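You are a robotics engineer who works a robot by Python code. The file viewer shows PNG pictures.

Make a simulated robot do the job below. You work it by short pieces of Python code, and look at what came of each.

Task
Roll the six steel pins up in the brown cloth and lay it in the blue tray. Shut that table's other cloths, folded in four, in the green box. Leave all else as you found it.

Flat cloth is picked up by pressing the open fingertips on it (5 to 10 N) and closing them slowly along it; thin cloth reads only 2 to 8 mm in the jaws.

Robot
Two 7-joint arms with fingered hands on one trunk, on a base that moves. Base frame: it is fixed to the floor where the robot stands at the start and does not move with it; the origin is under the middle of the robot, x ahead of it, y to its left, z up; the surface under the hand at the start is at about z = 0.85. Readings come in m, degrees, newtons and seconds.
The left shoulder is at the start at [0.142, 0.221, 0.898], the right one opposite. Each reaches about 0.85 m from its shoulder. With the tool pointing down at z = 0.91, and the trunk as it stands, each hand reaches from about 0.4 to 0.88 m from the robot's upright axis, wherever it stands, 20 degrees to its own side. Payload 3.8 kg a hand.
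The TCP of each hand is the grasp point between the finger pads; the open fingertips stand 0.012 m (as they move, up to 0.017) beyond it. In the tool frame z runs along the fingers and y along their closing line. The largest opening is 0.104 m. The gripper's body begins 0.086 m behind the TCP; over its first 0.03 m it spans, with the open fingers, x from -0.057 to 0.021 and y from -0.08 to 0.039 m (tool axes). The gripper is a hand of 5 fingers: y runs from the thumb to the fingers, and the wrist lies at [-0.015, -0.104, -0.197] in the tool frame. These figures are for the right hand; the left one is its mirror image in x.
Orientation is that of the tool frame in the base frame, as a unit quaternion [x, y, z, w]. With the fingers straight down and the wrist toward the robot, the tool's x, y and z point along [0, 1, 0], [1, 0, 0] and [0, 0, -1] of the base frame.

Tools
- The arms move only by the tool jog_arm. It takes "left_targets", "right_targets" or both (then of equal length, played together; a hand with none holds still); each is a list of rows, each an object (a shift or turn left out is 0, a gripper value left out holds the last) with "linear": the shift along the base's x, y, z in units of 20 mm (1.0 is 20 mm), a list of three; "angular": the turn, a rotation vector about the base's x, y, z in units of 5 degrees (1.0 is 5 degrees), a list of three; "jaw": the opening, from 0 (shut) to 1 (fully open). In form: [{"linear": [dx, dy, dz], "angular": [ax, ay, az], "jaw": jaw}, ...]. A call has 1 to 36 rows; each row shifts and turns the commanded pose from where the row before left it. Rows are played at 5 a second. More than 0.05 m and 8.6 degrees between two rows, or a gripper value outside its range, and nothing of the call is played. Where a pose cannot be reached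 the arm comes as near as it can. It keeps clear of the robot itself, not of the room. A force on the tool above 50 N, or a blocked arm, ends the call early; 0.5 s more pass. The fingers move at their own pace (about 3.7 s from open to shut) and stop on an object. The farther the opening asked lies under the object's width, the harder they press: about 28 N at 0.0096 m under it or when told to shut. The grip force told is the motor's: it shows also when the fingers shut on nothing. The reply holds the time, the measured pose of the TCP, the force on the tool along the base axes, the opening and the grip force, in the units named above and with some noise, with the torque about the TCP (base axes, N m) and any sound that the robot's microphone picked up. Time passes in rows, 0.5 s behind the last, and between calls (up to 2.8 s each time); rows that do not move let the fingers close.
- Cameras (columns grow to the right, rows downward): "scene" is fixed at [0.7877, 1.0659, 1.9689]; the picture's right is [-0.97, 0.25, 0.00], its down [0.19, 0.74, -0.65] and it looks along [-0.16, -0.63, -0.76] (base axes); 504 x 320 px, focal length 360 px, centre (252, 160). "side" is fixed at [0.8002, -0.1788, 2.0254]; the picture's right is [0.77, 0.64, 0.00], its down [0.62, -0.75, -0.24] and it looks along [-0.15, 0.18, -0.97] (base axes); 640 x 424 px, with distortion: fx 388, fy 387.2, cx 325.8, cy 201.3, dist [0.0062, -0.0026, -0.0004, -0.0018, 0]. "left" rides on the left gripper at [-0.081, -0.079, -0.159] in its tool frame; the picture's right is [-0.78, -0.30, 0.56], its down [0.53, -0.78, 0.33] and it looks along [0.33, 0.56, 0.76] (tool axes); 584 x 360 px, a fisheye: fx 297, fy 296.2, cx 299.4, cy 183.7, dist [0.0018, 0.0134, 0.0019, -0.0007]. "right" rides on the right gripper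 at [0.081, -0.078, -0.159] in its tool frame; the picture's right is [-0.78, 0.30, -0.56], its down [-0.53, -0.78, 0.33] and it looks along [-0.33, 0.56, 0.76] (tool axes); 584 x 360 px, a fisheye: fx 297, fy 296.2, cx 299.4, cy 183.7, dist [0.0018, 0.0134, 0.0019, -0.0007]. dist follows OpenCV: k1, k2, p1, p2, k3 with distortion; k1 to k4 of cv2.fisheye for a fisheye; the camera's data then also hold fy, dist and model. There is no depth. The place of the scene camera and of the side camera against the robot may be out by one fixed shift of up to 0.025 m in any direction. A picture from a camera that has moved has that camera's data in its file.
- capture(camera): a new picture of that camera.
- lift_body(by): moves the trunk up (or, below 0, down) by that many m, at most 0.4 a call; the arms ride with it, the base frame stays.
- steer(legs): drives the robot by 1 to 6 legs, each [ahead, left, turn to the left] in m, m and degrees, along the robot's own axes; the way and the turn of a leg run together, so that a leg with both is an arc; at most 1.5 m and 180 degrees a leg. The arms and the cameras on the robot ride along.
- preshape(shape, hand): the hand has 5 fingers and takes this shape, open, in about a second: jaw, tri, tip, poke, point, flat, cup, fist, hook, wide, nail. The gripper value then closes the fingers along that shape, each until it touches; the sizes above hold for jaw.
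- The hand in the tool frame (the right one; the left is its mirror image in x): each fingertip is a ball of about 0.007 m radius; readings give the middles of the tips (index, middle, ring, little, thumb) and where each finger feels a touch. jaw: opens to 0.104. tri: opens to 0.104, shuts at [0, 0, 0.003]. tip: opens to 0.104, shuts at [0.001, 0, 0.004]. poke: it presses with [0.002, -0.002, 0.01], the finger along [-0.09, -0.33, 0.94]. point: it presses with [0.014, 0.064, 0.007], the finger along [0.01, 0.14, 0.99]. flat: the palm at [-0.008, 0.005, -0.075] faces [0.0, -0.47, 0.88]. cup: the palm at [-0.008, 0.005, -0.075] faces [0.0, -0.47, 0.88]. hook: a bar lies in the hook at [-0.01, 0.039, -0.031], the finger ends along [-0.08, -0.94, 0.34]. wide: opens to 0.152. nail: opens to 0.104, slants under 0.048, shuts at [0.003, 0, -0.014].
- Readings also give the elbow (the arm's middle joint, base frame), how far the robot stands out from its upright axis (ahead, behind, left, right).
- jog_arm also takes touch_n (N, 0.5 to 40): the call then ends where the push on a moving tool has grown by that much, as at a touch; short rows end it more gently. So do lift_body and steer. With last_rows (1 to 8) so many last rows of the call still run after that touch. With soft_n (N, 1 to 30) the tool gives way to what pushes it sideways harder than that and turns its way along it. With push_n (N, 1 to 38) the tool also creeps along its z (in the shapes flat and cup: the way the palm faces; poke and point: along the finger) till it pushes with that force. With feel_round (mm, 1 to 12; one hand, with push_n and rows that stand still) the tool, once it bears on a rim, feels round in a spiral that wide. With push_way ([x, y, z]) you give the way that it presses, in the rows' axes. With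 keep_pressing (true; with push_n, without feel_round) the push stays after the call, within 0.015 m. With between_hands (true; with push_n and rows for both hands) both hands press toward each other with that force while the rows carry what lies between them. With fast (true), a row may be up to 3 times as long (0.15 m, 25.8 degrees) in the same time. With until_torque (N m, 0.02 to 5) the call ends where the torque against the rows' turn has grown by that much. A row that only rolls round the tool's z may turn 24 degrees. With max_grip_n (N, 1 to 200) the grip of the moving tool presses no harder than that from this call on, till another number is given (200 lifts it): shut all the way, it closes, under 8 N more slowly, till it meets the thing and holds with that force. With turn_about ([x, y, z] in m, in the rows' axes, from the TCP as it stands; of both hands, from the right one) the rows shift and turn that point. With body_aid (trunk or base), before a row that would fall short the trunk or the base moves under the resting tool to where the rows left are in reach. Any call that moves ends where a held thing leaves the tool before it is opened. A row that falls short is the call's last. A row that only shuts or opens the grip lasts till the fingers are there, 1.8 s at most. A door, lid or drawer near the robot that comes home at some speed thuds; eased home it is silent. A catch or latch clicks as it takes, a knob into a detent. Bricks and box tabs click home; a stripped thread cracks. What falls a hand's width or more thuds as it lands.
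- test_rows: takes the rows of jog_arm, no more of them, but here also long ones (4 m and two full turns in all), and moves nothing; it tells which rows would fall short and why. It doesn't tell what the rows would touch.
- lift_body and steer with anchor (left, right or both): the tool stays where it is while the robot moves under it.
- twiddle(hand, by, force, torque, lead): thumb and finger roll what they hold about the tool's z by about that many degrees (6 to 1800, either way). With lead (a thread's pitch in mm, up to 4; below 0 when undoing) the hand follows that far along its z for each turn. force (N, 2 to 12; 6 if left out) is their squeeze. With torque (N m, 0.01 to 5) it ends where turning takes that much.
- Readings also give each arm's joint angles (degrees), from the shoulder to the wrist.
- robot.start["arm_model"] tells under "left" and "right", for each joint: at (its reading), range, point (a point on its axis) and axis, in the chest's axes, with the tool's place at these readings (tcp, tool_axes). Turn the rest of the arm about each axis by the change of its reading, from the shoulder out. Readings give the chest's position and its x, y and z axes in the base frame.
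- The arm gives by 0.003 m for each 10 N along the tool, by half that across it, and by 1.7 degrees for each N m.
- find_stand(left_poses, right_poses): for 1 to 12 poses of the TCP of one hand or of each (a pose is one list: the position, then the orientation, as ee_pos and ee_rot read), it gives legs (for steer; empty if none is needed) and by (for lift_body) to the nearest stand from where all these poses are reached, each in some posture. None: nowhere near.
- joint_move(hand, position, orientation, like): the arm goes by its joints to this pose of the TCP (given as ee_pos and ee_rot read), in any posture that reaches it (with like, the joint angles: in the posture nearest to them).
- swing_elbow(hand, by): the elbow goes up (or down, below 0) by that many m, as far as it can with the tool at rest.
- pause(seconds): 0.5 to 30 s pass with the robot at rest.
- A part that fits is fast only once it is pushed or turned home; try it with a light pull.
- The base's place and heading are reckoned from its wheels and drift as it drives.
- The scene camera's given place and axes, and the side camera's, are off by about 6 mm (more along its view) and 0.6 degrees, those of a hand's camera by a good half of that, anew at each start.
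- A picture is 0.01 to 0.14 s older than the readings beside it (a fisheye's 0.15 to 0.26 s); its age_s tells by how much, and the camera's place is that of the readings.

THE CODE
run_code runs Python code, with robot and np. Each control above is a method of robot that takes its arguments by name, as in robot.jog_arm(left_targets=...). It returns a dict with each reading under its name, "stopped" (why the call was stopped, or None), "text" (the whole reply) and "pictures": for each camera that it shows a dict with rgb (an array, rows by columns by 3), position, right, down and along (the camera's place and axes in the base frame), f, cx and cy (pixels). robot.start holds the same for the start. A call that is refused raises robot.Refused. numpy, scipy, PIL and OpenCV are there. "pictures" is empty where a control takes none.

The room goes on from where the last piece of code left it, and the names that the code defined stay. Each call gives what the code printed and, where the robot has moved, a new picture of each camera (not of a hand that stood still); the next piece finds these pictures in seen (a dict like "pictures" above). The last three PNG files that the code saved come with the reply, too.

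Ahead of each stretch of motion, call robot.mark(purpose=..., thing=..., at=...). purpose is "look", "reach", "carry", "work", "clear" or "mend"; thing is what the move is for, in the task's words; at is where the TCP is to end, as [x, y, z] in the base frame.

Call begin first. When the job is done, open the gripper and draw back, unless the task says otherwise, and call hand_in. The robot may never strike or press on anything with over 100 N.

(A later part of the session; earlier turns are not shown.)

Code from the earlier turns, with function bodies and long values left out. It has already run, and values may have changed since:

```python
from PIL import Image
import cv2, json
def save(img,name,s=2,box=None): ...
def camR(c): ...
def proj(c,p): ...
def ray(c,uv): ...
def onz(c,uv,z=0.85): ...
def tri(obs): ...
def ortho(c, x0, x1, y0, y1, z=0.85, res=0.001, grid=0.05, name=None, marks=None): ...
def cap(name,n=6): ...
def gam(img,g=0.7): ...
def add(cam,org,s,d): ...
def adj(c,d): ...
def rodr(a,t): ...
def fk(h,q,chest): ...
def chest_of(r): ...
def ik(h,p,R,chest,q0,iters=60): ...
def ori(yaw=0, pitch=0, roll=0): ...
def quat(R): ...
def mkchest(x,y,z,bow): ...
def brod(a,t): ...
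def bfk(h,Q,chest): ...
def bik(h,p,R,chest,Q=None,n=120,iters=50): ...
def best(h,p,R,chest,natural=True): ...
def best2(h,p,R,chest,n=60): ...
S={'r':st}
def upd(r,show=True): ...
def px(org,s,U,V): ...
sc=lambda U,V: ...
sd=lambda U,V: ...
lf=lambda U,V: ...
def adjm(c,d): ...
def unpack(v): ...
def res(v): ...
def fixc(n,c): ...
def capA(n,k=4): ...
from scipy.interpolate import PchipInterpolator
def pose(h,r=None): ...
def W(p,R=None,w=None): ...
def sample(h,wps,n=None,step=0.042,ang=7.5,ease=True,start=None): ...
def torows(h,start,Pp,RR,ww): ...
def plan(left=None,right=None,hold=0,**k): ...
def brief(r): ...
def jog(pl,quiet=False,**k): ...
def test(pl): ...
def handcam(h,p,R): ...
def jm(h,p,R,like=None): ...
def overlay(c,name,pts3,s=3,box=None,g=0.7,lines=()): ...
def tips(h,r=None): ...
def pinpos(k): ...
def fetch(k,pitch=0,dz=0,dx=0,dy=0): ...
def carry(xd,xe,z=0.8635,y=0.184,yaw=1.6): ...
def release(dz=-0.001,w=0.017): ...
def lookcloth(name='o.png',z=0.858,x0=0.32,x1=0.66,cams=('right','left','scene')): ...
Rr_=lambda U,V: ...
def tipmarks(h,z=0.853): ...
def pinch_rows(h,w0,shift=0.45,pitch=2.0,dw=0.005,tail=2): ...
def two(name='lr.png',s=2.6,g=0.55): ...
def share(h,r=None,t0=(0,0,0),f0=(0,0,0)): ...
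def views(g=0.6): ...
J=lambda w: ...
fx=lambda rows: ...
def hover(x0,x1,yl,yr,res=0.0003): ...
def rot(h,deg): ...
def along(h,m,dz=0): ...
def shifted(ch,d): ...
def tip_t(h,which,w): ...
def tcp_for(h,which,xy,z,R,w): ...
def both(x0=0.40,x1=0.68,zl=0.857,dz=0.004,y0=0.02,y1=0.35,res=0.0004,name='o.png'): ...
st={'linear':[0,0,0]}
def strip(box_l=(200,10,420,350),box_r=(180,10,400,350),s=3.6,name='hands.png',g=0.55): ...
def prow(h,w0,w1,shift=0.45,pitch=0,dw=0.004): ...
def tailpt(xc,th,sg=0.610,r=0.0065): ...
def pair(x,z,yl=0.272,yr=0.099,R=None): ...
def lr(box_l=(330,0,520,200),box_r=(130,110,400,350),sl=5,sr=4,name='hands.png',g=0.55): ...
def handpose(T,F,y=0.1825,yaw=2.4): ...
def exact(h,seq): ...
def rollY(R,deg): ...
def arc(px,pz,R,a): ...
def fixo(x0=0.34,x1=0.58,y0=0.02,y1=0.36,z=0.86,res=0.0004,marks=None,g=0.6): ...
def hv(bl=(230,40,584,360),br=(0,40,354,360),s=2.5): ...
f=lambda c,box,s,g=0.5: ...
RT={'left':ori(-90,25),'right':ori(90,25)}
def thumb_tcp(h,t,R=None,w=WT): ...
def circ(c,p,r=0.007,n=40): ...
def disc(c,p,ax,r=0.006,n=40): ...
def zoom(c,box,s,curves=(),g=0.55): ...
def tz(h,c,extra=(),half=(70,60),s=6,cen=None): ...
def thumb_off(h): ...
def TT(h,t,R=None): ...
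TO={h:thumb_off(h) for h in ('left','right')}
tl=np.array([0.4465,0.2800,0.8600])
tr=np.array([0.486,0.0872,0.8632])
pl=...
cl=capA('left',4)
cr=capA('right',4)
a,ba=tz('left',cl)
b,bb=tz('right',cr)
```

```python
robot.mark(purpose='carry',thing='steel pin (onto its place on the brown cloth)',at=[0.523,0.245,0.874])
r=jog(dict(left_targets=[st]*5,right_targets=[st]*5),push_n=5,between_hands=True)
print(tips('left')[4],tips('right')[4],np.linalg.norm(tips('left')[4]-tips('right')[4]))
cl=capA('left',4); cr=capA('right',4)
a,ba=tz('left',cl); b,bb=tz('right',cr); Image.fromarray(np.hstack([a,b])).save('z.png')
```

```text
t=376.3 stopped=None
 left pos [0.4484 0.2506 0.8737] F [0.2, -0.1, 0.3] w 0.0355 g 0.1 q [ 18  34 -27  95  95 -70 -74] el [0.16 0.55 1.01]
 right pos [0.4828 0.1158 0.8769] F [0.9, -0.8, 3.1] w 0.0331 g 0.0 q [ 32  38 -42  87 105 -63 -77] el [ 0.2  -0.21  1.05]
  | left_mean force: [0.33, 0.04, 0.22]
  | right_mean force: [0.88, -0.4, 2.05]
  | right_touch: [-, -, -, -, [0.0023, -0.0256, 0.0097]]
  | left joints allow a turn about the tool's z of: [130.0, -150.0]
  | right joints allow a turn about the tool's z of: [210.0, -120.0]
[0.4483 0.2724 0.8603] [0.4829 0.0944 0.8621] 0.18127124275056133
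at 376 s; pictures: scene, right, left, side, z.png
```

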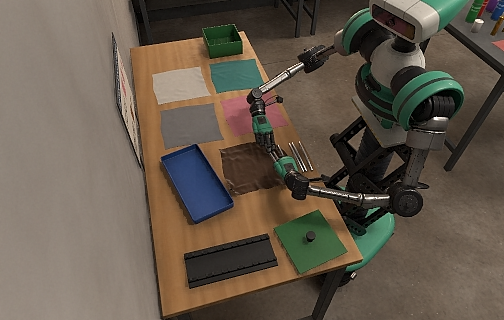

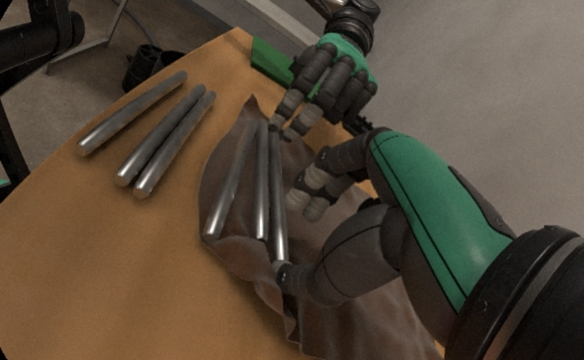

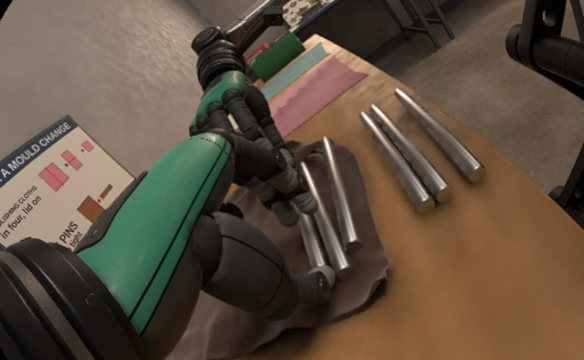

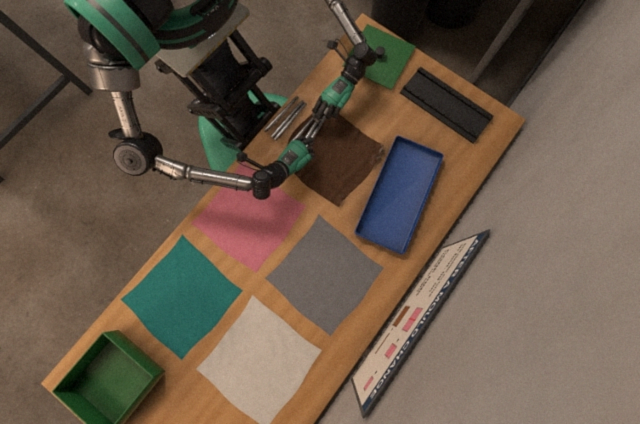

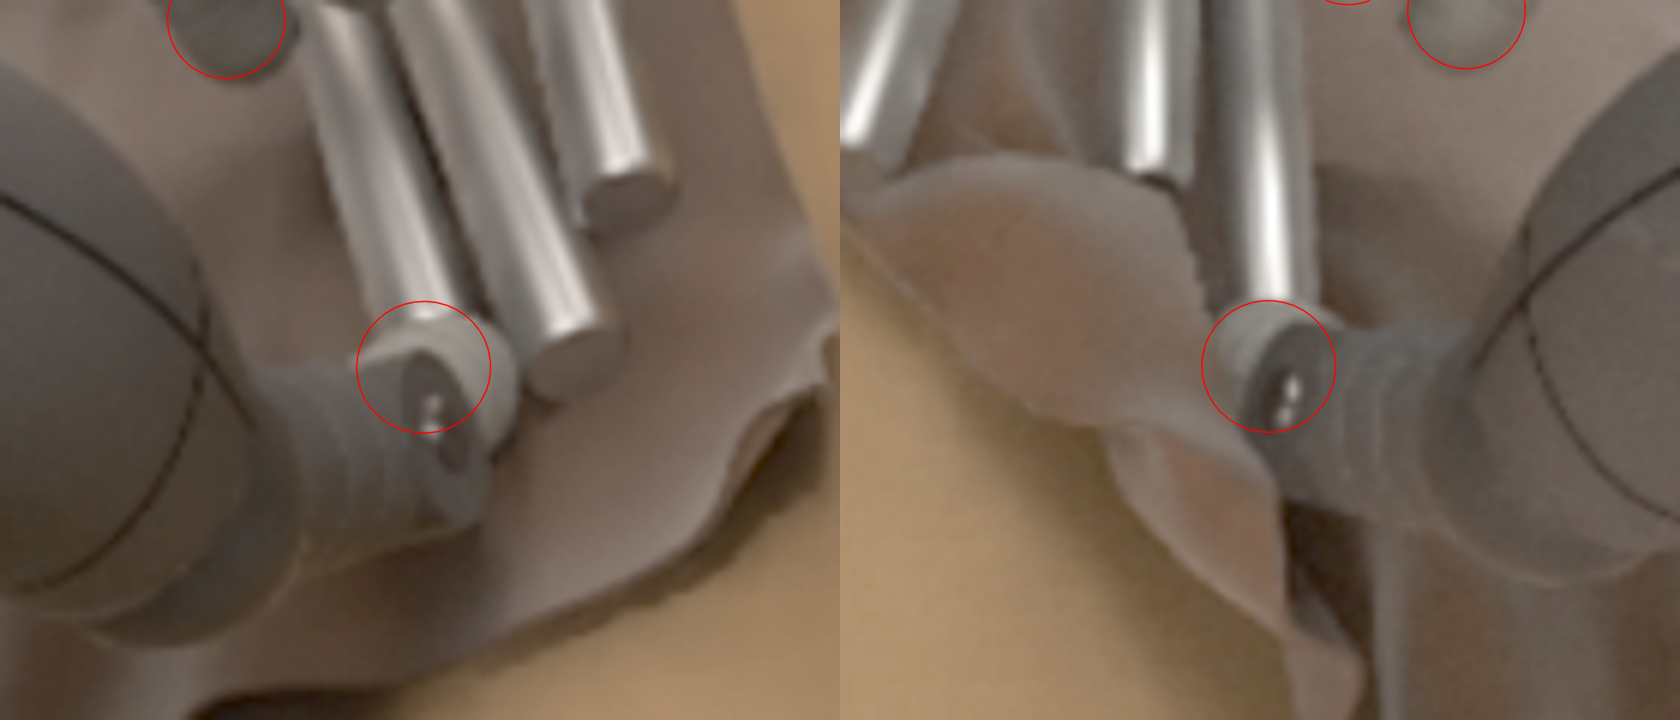

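```python
r=jog(dict(left_targets=[st]*5,right_targets=[{'linear':[0,0,0.1]}]+[st]*4),push_n=5,between_hands=True)
print(tips('left')[4],tips('right')[4],np.linalg.norm(tips('left')[4]-tips('right')[4]))
def tzz(name='z.png',**k):
    global cl,cr
    cl=capA('left',4); cr=capA('right',4)
    a,ba=tz('left',cl,**k); b,bb=tz('right',cr,**k); Image.fromarray(np.hstack([a,b])).save(name)
tzz()
```

```text
t=377.9 stopped=None
 left pos [0.4499 0.2458 0.8744] F [-0.7, 3.2, 1.5] w 0.0360 g 0.1 q [ 18  33 -27  95  94 -69 -74] el [0.16 0.55 1.01]
 right pos [0.4818 0.1206 0.8781] F [0.7, -2.9, 1.4] w 0.0347 g 0.0 q [ 32  38 -42  88 105 -63 -76] el [ 0.2  -0.2   1.04]
  | left_mean force: [-0.11, 1.57, 0.66]
  | left_touch: [-, -, -, -, [0.0013, -0.0227, 0.0068]]
  | right_mean force: [0.72, -1.62, 1.02]
  | right_touch: [-, -, -, -, [0.0004, -0.0225, 0.0075]]
  | left joints allow a turn about the tool's z of: [130.0, -150.0]
  | right joints allow a turn about the tool's z of: [170.0, -120.0]
[0.4497 0.2699 0.8602] [0.4818 0.0967 0.863 ] 0.17610091727011762
at 378 s; pictures: scene, right, left, side, z.png
```

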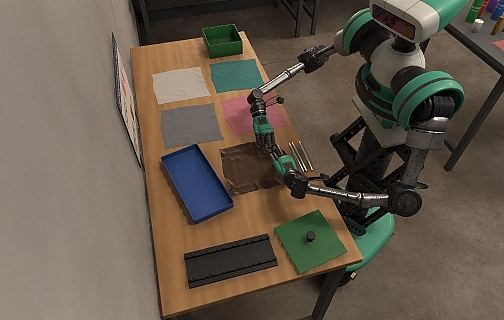

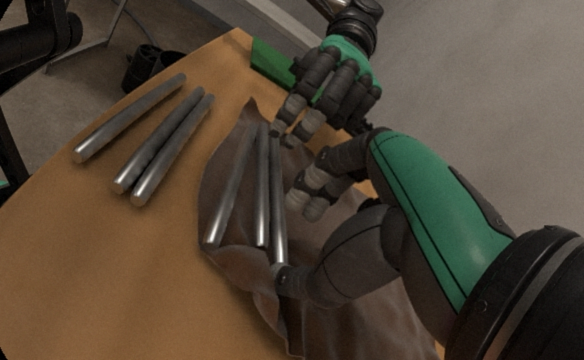

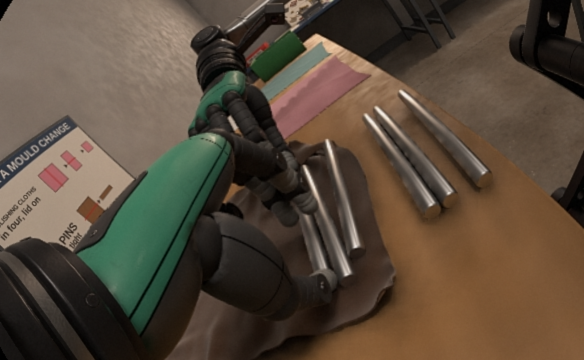

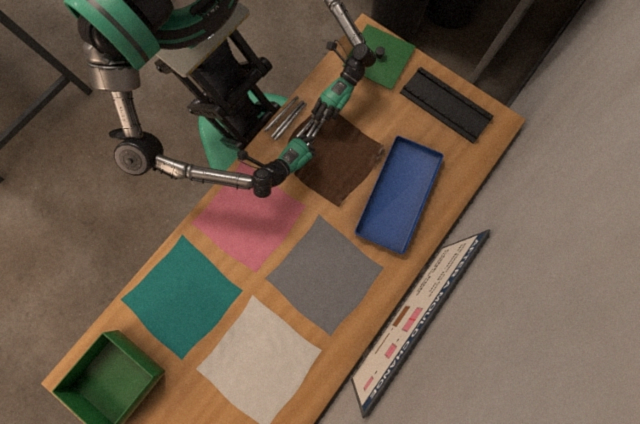

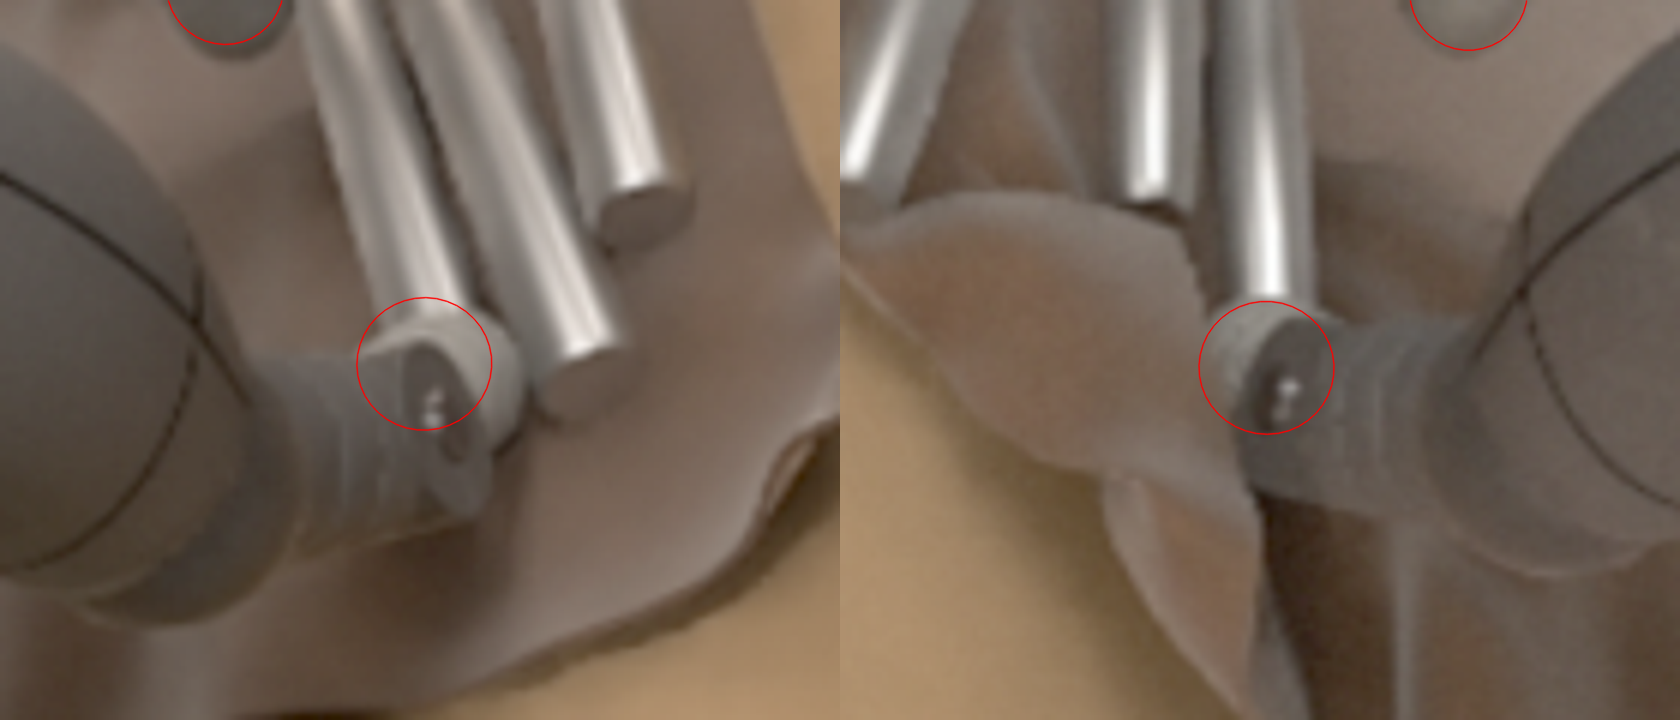

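```python
up=lambda m:{'linear':[0,0,m/0.02]}
rows=[st]*3+[up(0.002),up(0.003),up(0.004)]
r=jog(dict(left_targets=rows,right_targets=rows),push_n=6,between_hands=True)
print(tips('left')[4],tips('right')[4],np.linalg.norm(tips('left')[4]-tips('right')[4]),r['left_fingertips'][4],r['right_fingertips'][4])
tzz()
```

```text
t=379.9 stopped=None
 left pos [0.4505 0.2454 0.8824] F [-0.5, 4.9, -0.8] w 0.0349 g 0.0 q [ 18  34 -27  96  94 -70 -72] el [0.16 0.55 1.01]
 right pos [0.4817 0.121  0.8859] F [1.4, -4.6, -0.3] w 0.0347 g 0.2 q [ 32  38 -42  89 104 -63 -75] el [ 0.2  -0.2   1.05]
  | left_touch: [-, -, -, -, [0.0046, -0.0281, 0.011]]
  | right_touch: [-, -, -, -, [-0.0001, -0.0205, 0.0062]]
  | left joints allow a turn about the tool's z of: [130.0, -160.0]
  | right joints allow a turn about the tool's z of: [160.0, -120.0]
[0.4511 0.2686 0.8687] [0.4822 0.0991 0.8735] 0.17244357317356485 [0.0007, -0.0268, 0.0027] [-0.0005, -0.0251, 0.0022]
at 380 s; pictures: scene, right, left, side, z.png
```

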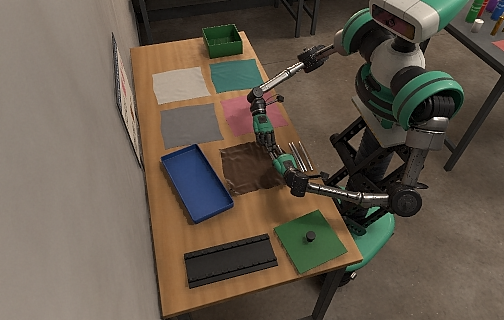

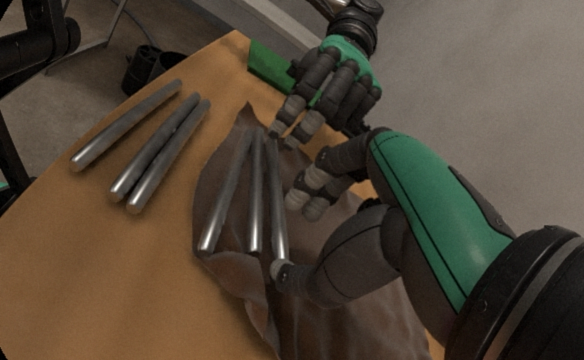

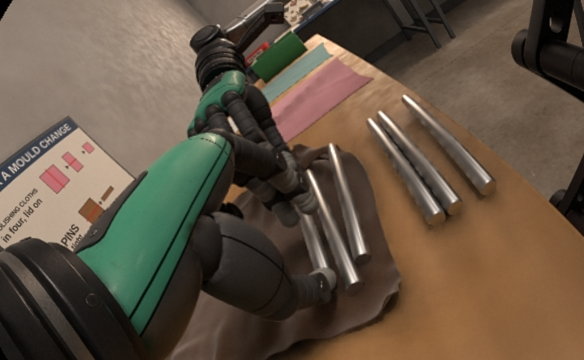

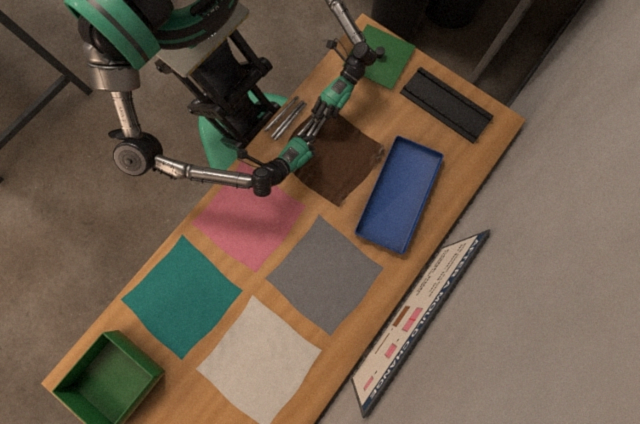

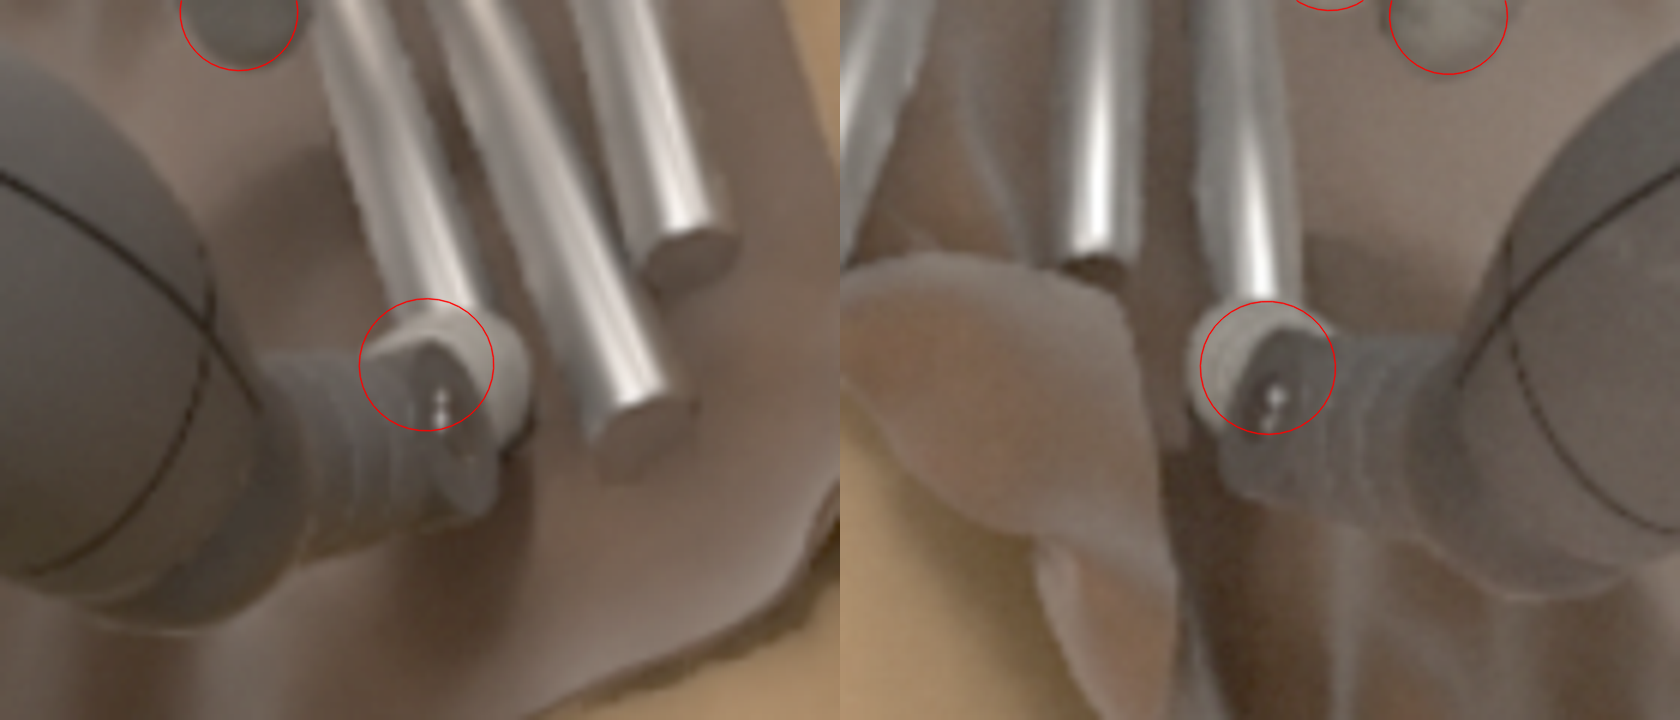

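```python
def thumbs(): return tips('left')[4],tips('right')[4]
def carry_rows(way,step=0.012,n=None):
    # way: list of (middle shift from the start [3], turn of the pin about z in degrees); hands keep their orientation
    tl,tr=thumbs(); m=(tl+tr)/2; half=(tl-tr)/2
    P=np.array([[0,0,0,0]]+[list(a)+[b] for a,b in way],float)
    d=np.maximum(np.linalg.norm(np.diff(P[:,:3],axis=0),axis=1)/step,0.6); u=np.r_[0,np.cumsum(d)]
    f=PchipInterpolator(u,P); m_=n or int(np.ceil(u[-1]+2)); v=np.ones(m_); v[0]=0.5; v[-1]=0.3; v[-2]=0.6
    Q=np.vstack([P[:1],f(np.cumsum(v)/v.sum()*u[-1])])
    out={}
    for h,s in (('left',1),('right',-1)):
        pts=np.array([q[:3]+s*(rodr([0,0,1],np.radians(q[3]))@half) for q in Q])
        out[h+'_targets']=[{'linear':[float(x) for x in dd/0.02]} for dd in np.diff(pts,axis=0)]
    return out
tl,tr=thumbs(); m=(tl+tr)/2
ang=np.degrees(np.arctan2((tr-tl)[0]-0.0028,(tl-tr)[1])); print(m,ang)
dx=0.5135+0.0014-m[0]; dy=0.18-m[1]
pl=carry_rows([([dx*0.5,dy*0.5,0.002],-ang*0.55),([dx*0.97,dy,-0.002],-ang),([dx,dy,-0.0088],-ang)])
print(len(pl['left_targets']))
r=jog(pl,push_n=6,between_hands=True)
print(thumbs())
tzz(); both(0.38,0.56,zl=0.856,dz=0.004,y0=0.04,y1=0.32,res=0.0003);
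```

```text
[0.4667 0.1838 0.8711] 9.47532387230465
7
t=381.9 stopped=None
 left pos [0.5129 0.2433 0.8765] F [-0.4, 8.0, 5.9] w 0.0348 g 0.0 q [ 30  26 -29  79  94 -74 -77] el [0.21 0.52 1.02]
 right pos [0.5149 0.1158 0.8777] F [-0.3, -7.7, 0.9] w 0.0355 g 0.0 q [ 36  33 -42  79 105 -66 -79] el [ 0.23 -0.18  1.05]
  | left_touch: [-, -, -, -, [0.0051, -0.0247, 0.0103]]
  | right_touch: [-, -, -, -, [-0.0003, -0.0224, 0.0058]]
  | left joints allow a turn about the tool's z of: [110.0, -170.0]
  | right joints allow a turn about the tool's z of: [170.0, -110.0]
(array([0.5132, 0.264 , 0.8641]), array([0.5149, 0.0923, 0.8637]))
at 382 s; pictures: scene, right, left, side, z.png, o.png
```

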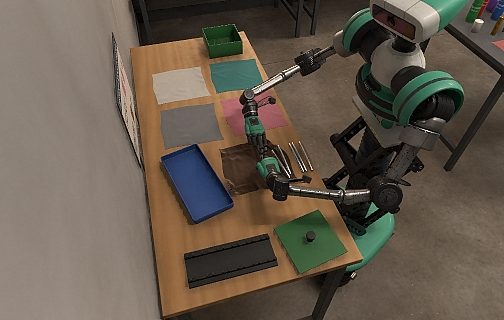

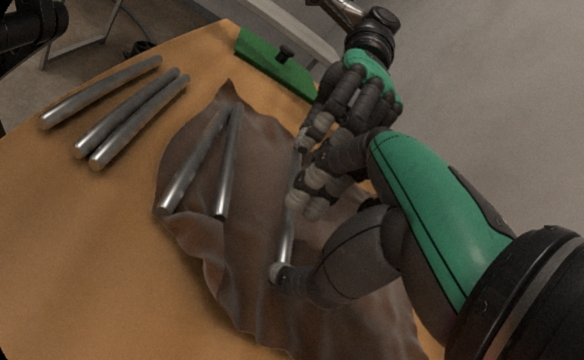

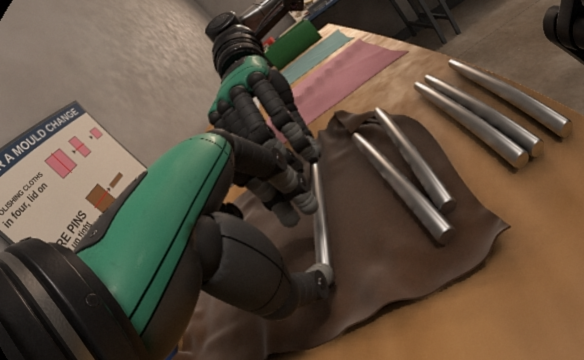

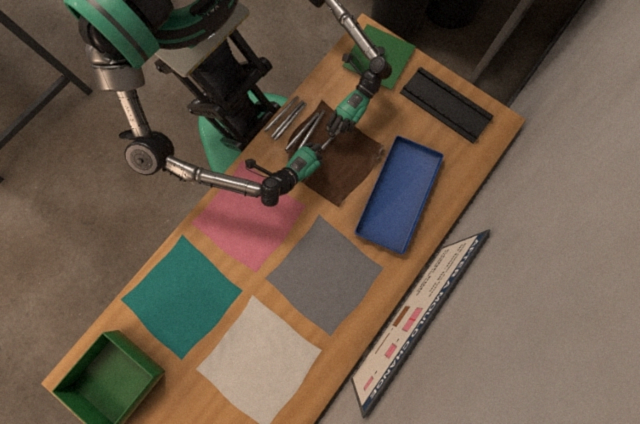

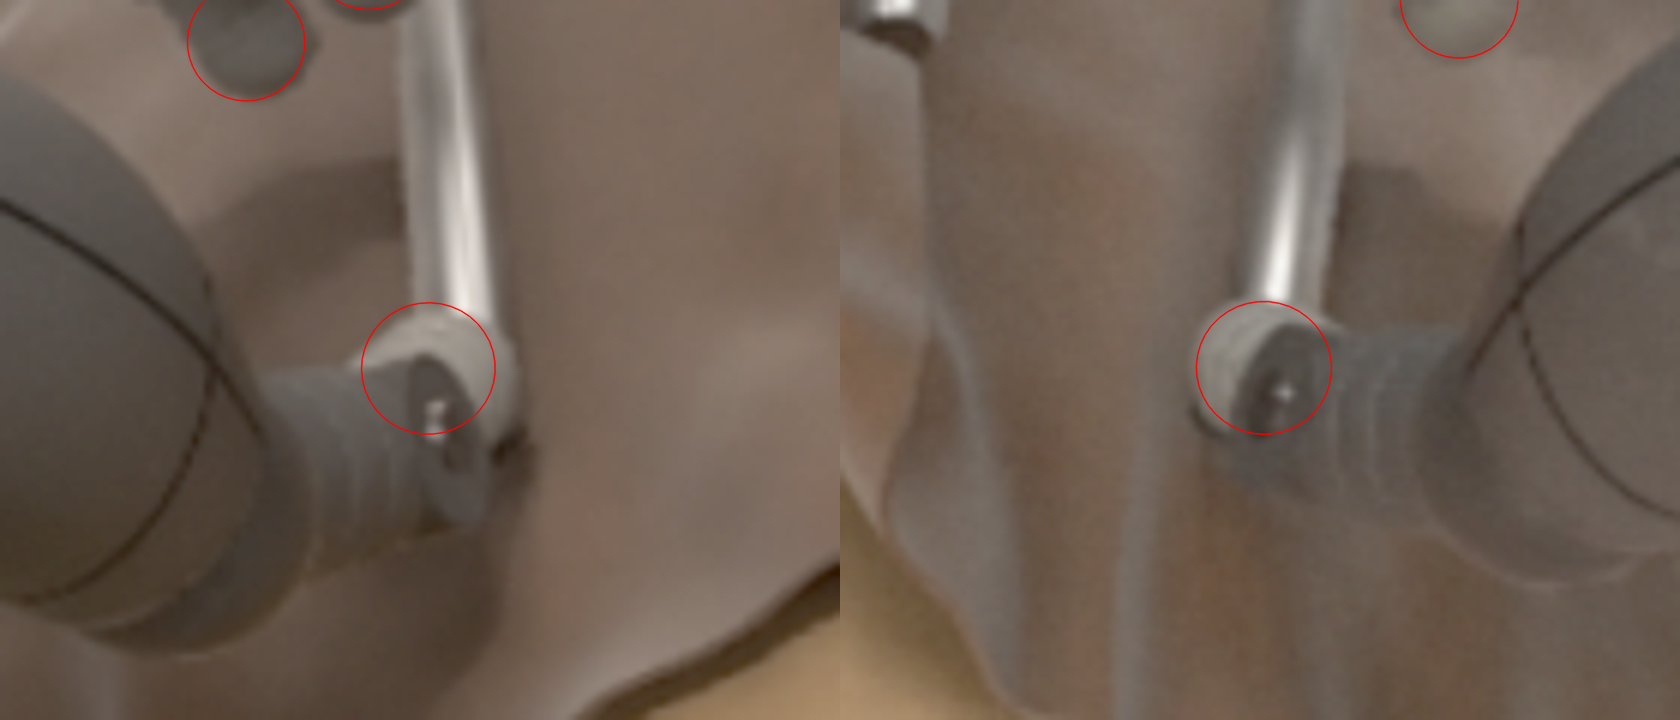

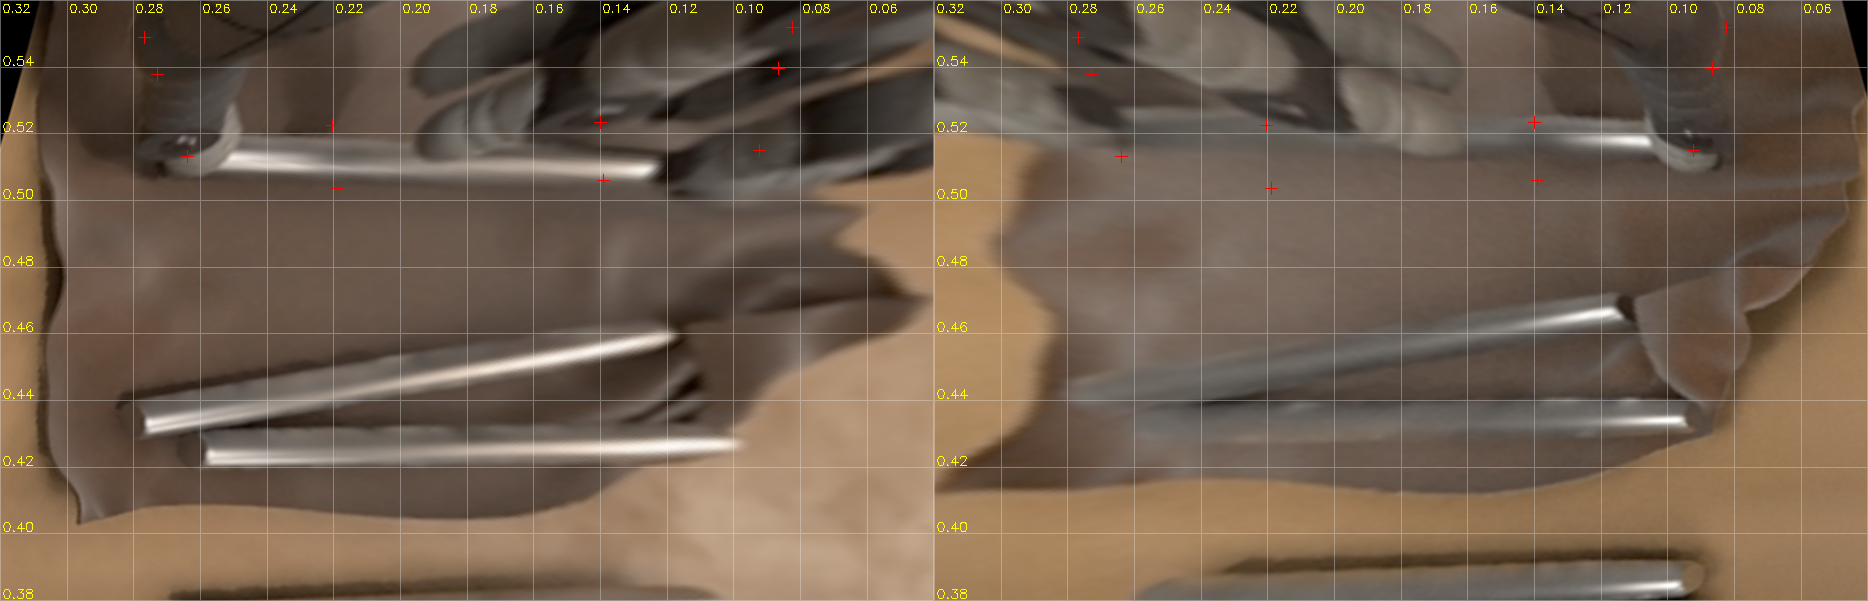

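```python
def goto_thumbs(ways,step=0.03,**k):
    # ways: list of (left thumb, right thumb) places
    pl=plan(left=[W(TT('left',a),RT['left']) for a,b in ways],right=[W(TT('right',b),RT['right']) for a,b in ways],step=step)
    return pl
def cat(*pls):
    return {k:sum([p[k] for p in pls],[]) for k in pls[0]}
def relrows(dl,dr): return dict(left_targets=[{'linear':[float(x)/0.02 for x in d]} for d in dl],right_targets=[{'linear':[float(x)/0.02 for x in d]} for d in dr])
robot.mark(purpose='clear',thing='steel pin',at=[0.513,0.253,0.89])
r=jog(relrows([[0,0.004,0.001],[0,0.004,0.001],[0,0.002,0.006],[0,0,0.012]],[[0,-0.004,0],[0,-0.004,0.001],[0,-0.002,0.006],[0,0,0.012]]),quiet=True)
robot.mark(purpose='reach',thing='steel pin',at=[0.4245,0.25,0.89])
tl=np.array([0.4245,0.272,0.876]); tr=np.array([0.432,0.088,0.880])
r=jog(goto_thumbs([(tl+[0.04,0,0.010],tr+[0.04,0,0.010]),(tl,tr)]))
print(thumbs())
tzz(half=(70,70)); both(0.38,0.54,zl=0.856,dz=0.004,y0=0.04,y1=0.32,res=0.0003);
```

```text
t=384.8 stopped=None
 left pos [0.424  0.2507 0.8897] F [0.3, -0.3, 0.0] w 0.0352 g 0.1 q [ 13  36 -24 103  94 -69 -71] el [0.14 0.57 1.01]
 right pos [0.431 0.11  0.893] F [0.3, 0.4, -0.1] w 0.0348 g 0.2 q [ 23  46 -39 102 106 -59 -73] el [ 0.17 -0.24  1.05]
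  | left joints allow a turn about the tool's z of: [140.0, -140.0]
  | right joints allow a turn about the tool's z of: [160.0, -140.0]
(array([0.4252, 0.2723, 0.8766]), array([0.4305, 0.0879, 0.8789]))
at 385 s; pictures: scene, right, left, side, z.png, o.png
```

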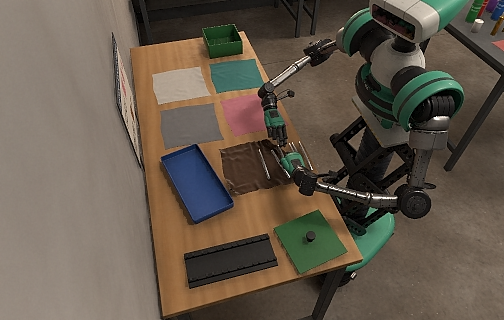

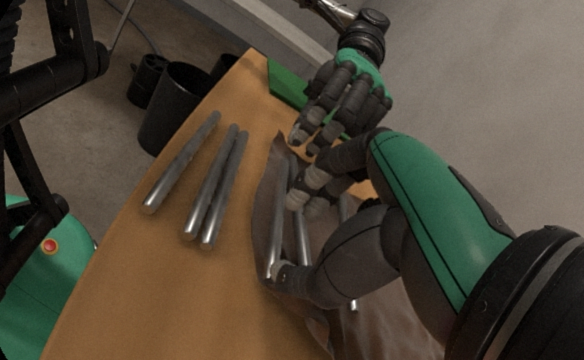

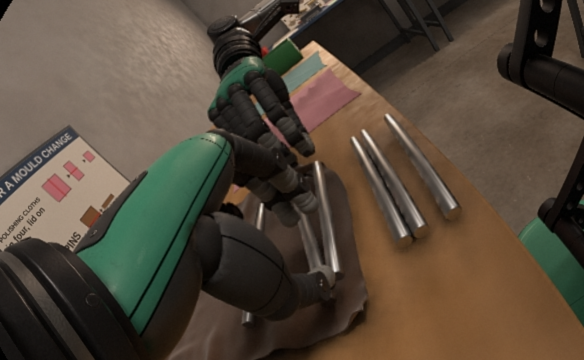

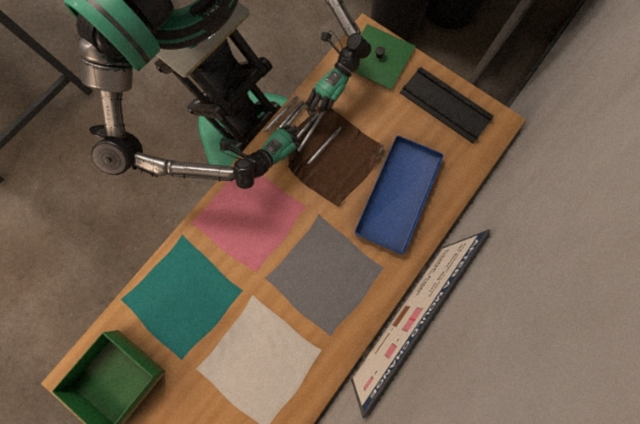

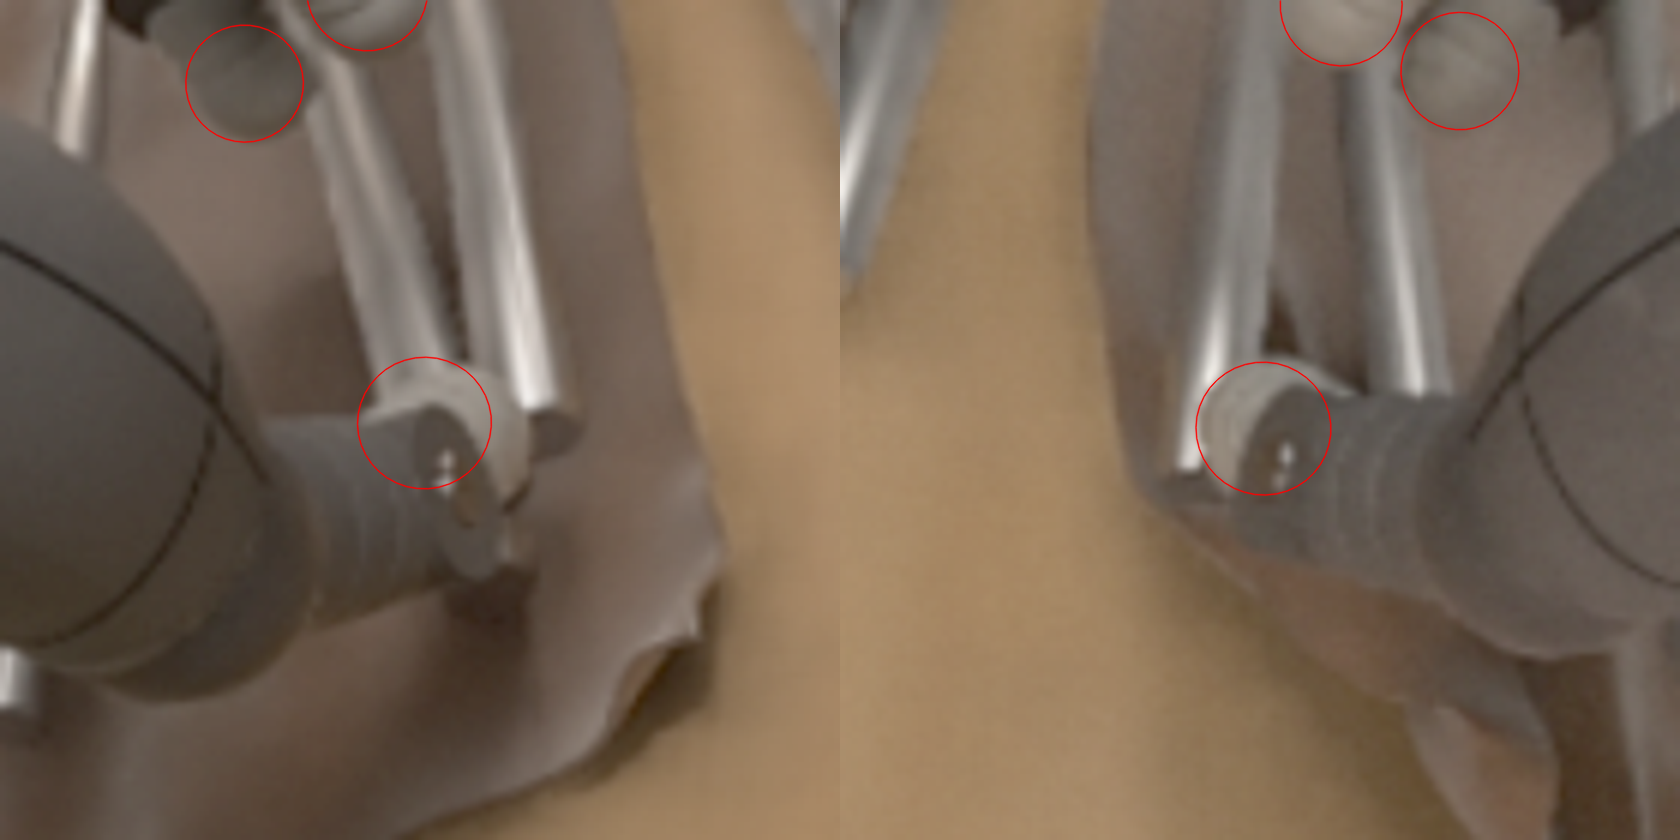

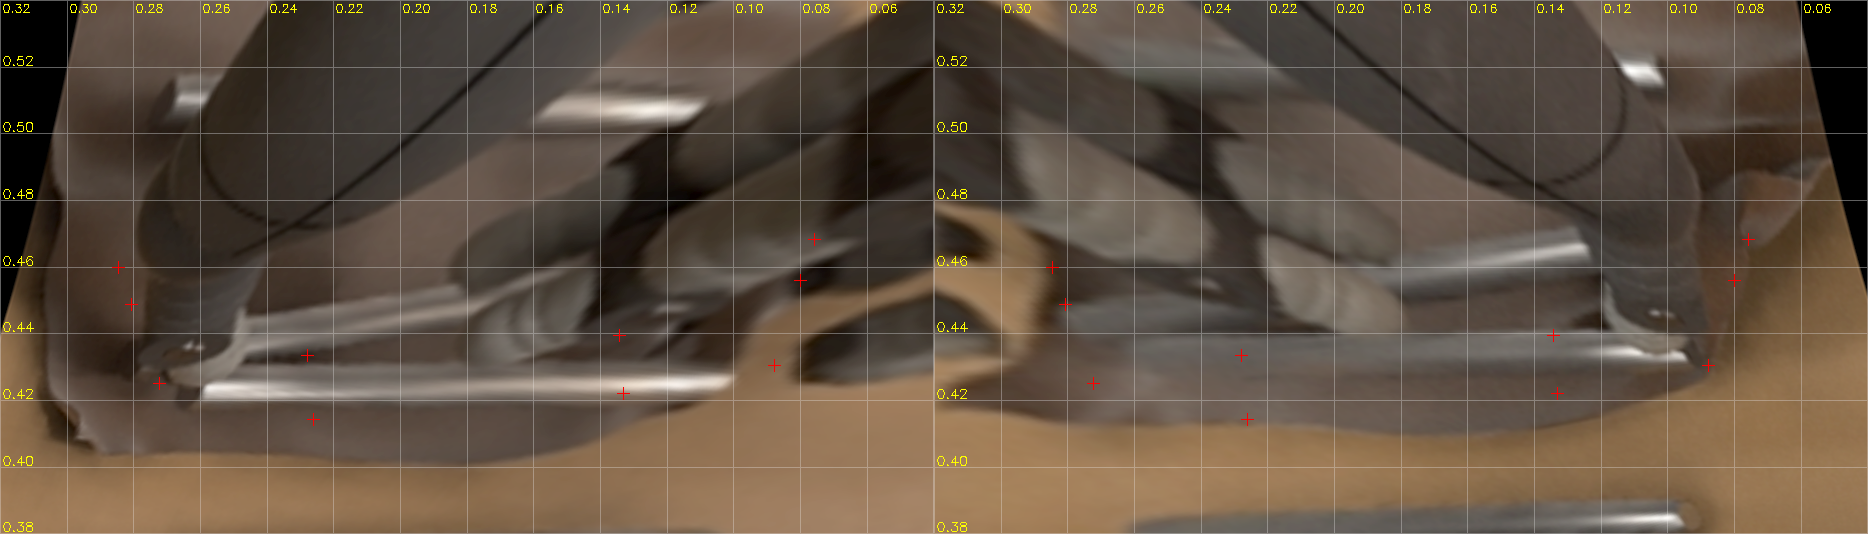

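```python
Z={h:(np.array(S['r'][h+'_ft_torque']),np.array(S['r'][h+'_force'])) for h in ('left','right')}
tl=np.array([0.4232,0.2715,0.8580]); tr=np.array([0.4325,0.0865,0.8620])
r=jog(goto_thumbs([(tl,tr)],step=0.008),touch_n=2.5)
print(thumbs()); tzz(half=(70,60))
```

```text
t=386.5 stopped=stopped in row 4 (right hand): the force on the tool changed by as much as was asked; the commanded pose now lies on the row's line, as far along as the tool got
 left pos [0.4231 0.2494 0.8723] F [0.0, -0.4, 0.5] w 0.0352 g 0.0 q [ 12  35 -25 101  94 -68 -73] el [0.14 0.56 1.01]
 right pos [0.4317 0.1072 0.8756] F [0.4, 0.1, 1.0] w 0.0349 g 0.0 q [ 23  45 -39  99 106 -59 -75] el [ 0.16 -0.23  1.05]
  | right_touch: [-, -, -, -, [0.0022, -0.0246, 0.01]]
  | left joints allow a turn about the tool's z of: [140.0, -130.0]
  | right joints allow a turn about the tool's z of: [40.0, -130.0]
  | stopped in row 4 (right hand): the force on the tool changed by as much as was asked; the commanded pose now lies on the row's line, as far along as the tool got
(array([0.4243, 0.271 , 0.8593]), array([0.432 , 0.0857, 0.8633]))
at 387 s; pictures: scene, right, left, side, z.png
```

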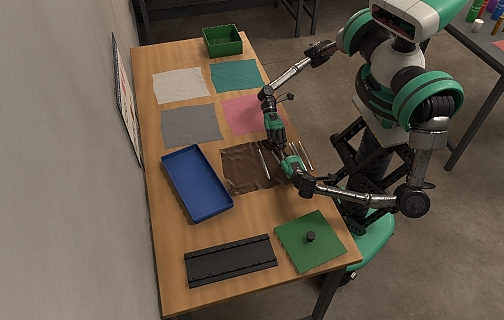

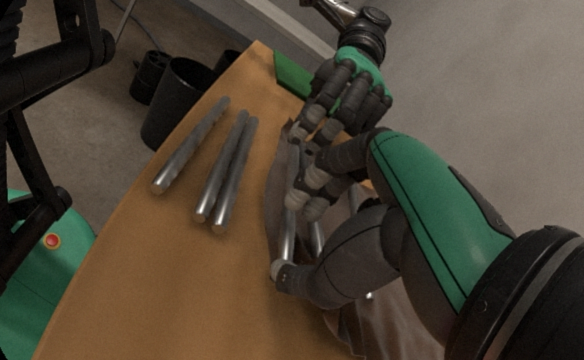

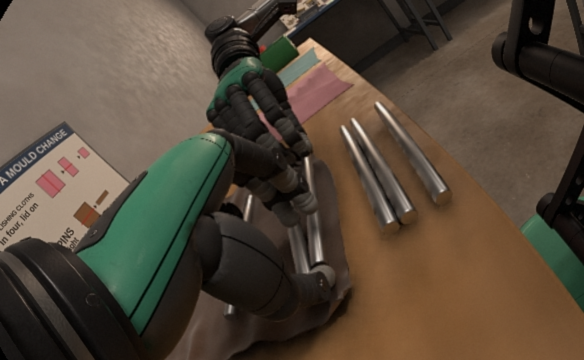

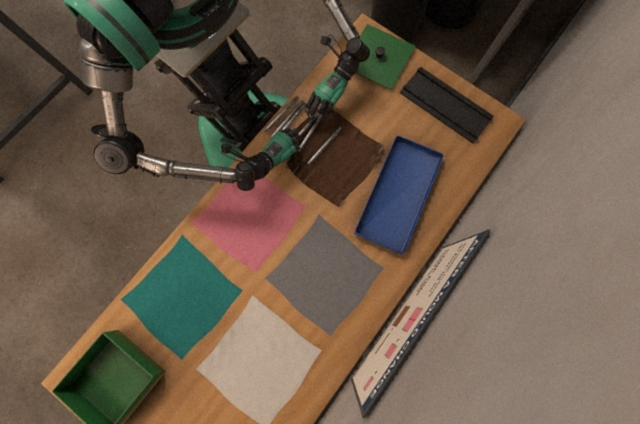

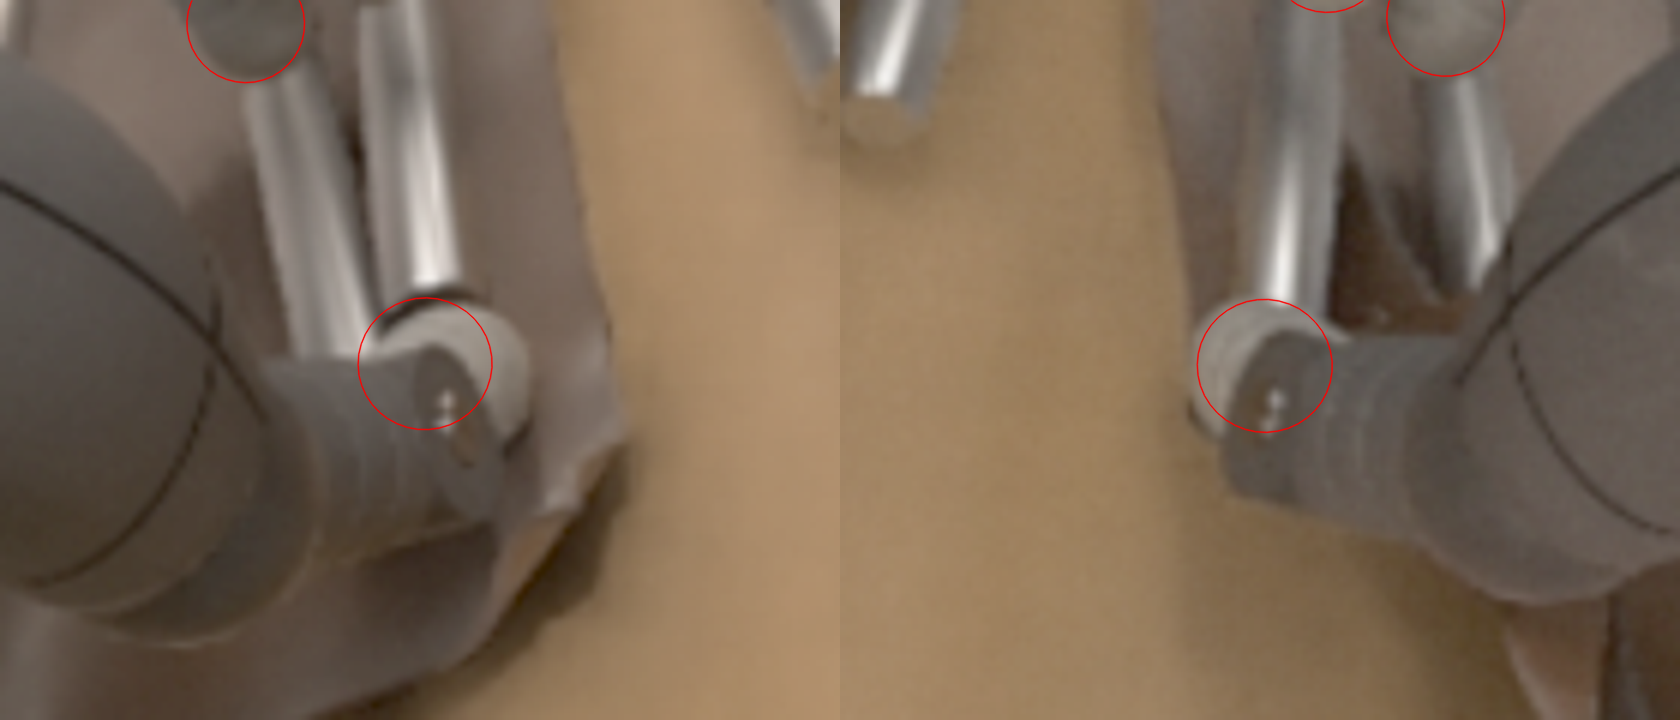

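```python
robot.mark(purpose='carry',thing='steel pin (onto its place on the brown cloth)',at=[0.499,0.249,0.874])
dl=[[0,-0.002,-0.0012],[0,-0.001,0]]+[[0,0,0]]*6+[[0,0,0.002],[0,0,0.004],[0,0,0.005]]
dr=[[0,0.003,0.0006],[0,0.003,0]]+[[0,0,0]]*6+[[0,0,0.002],[0,0,0.004],[0,0,0.005]]
r=jog(relrows(dl,dr),push_n=6,between_hands=True)
print(thumbs()); tzz(half=(70,60))
```

```text
t=389.3 stopped=None
 left pos [0.4243 0.2437 0.8814] F [-0.3, 7.1, -0.3] w 0.0342 g 0.0 q [ 13  35 -26 102  93 -68 -71] el [0.14 0.56 1.01]
 right pos [0.4326 0.1166 0.8868] F [0.7, -7.4, -0.9] w 0.0352 g 0.0 q [ 24  45 -40 101 104 -59 -72] el [ 0.17 -0.23  1.05]
  | left_touch: [-, -, -, -, [0.001, -0.0225, 0.006]]
  | right_touch: [-, -, -, -, [-0.0004, -0.023, 0.0063]]
  | left joints allow a turn about the tool's z of: [140.0, -130.0]
  | right joints allow a turn about the tool's z of: [160.0, -140.0]
(array([0.4248, 0.266 , 0.8678]), array([0.4317, 0.0931, 0.8728]))
at 389 s; pictures: scene, right, left, side, z.png
```

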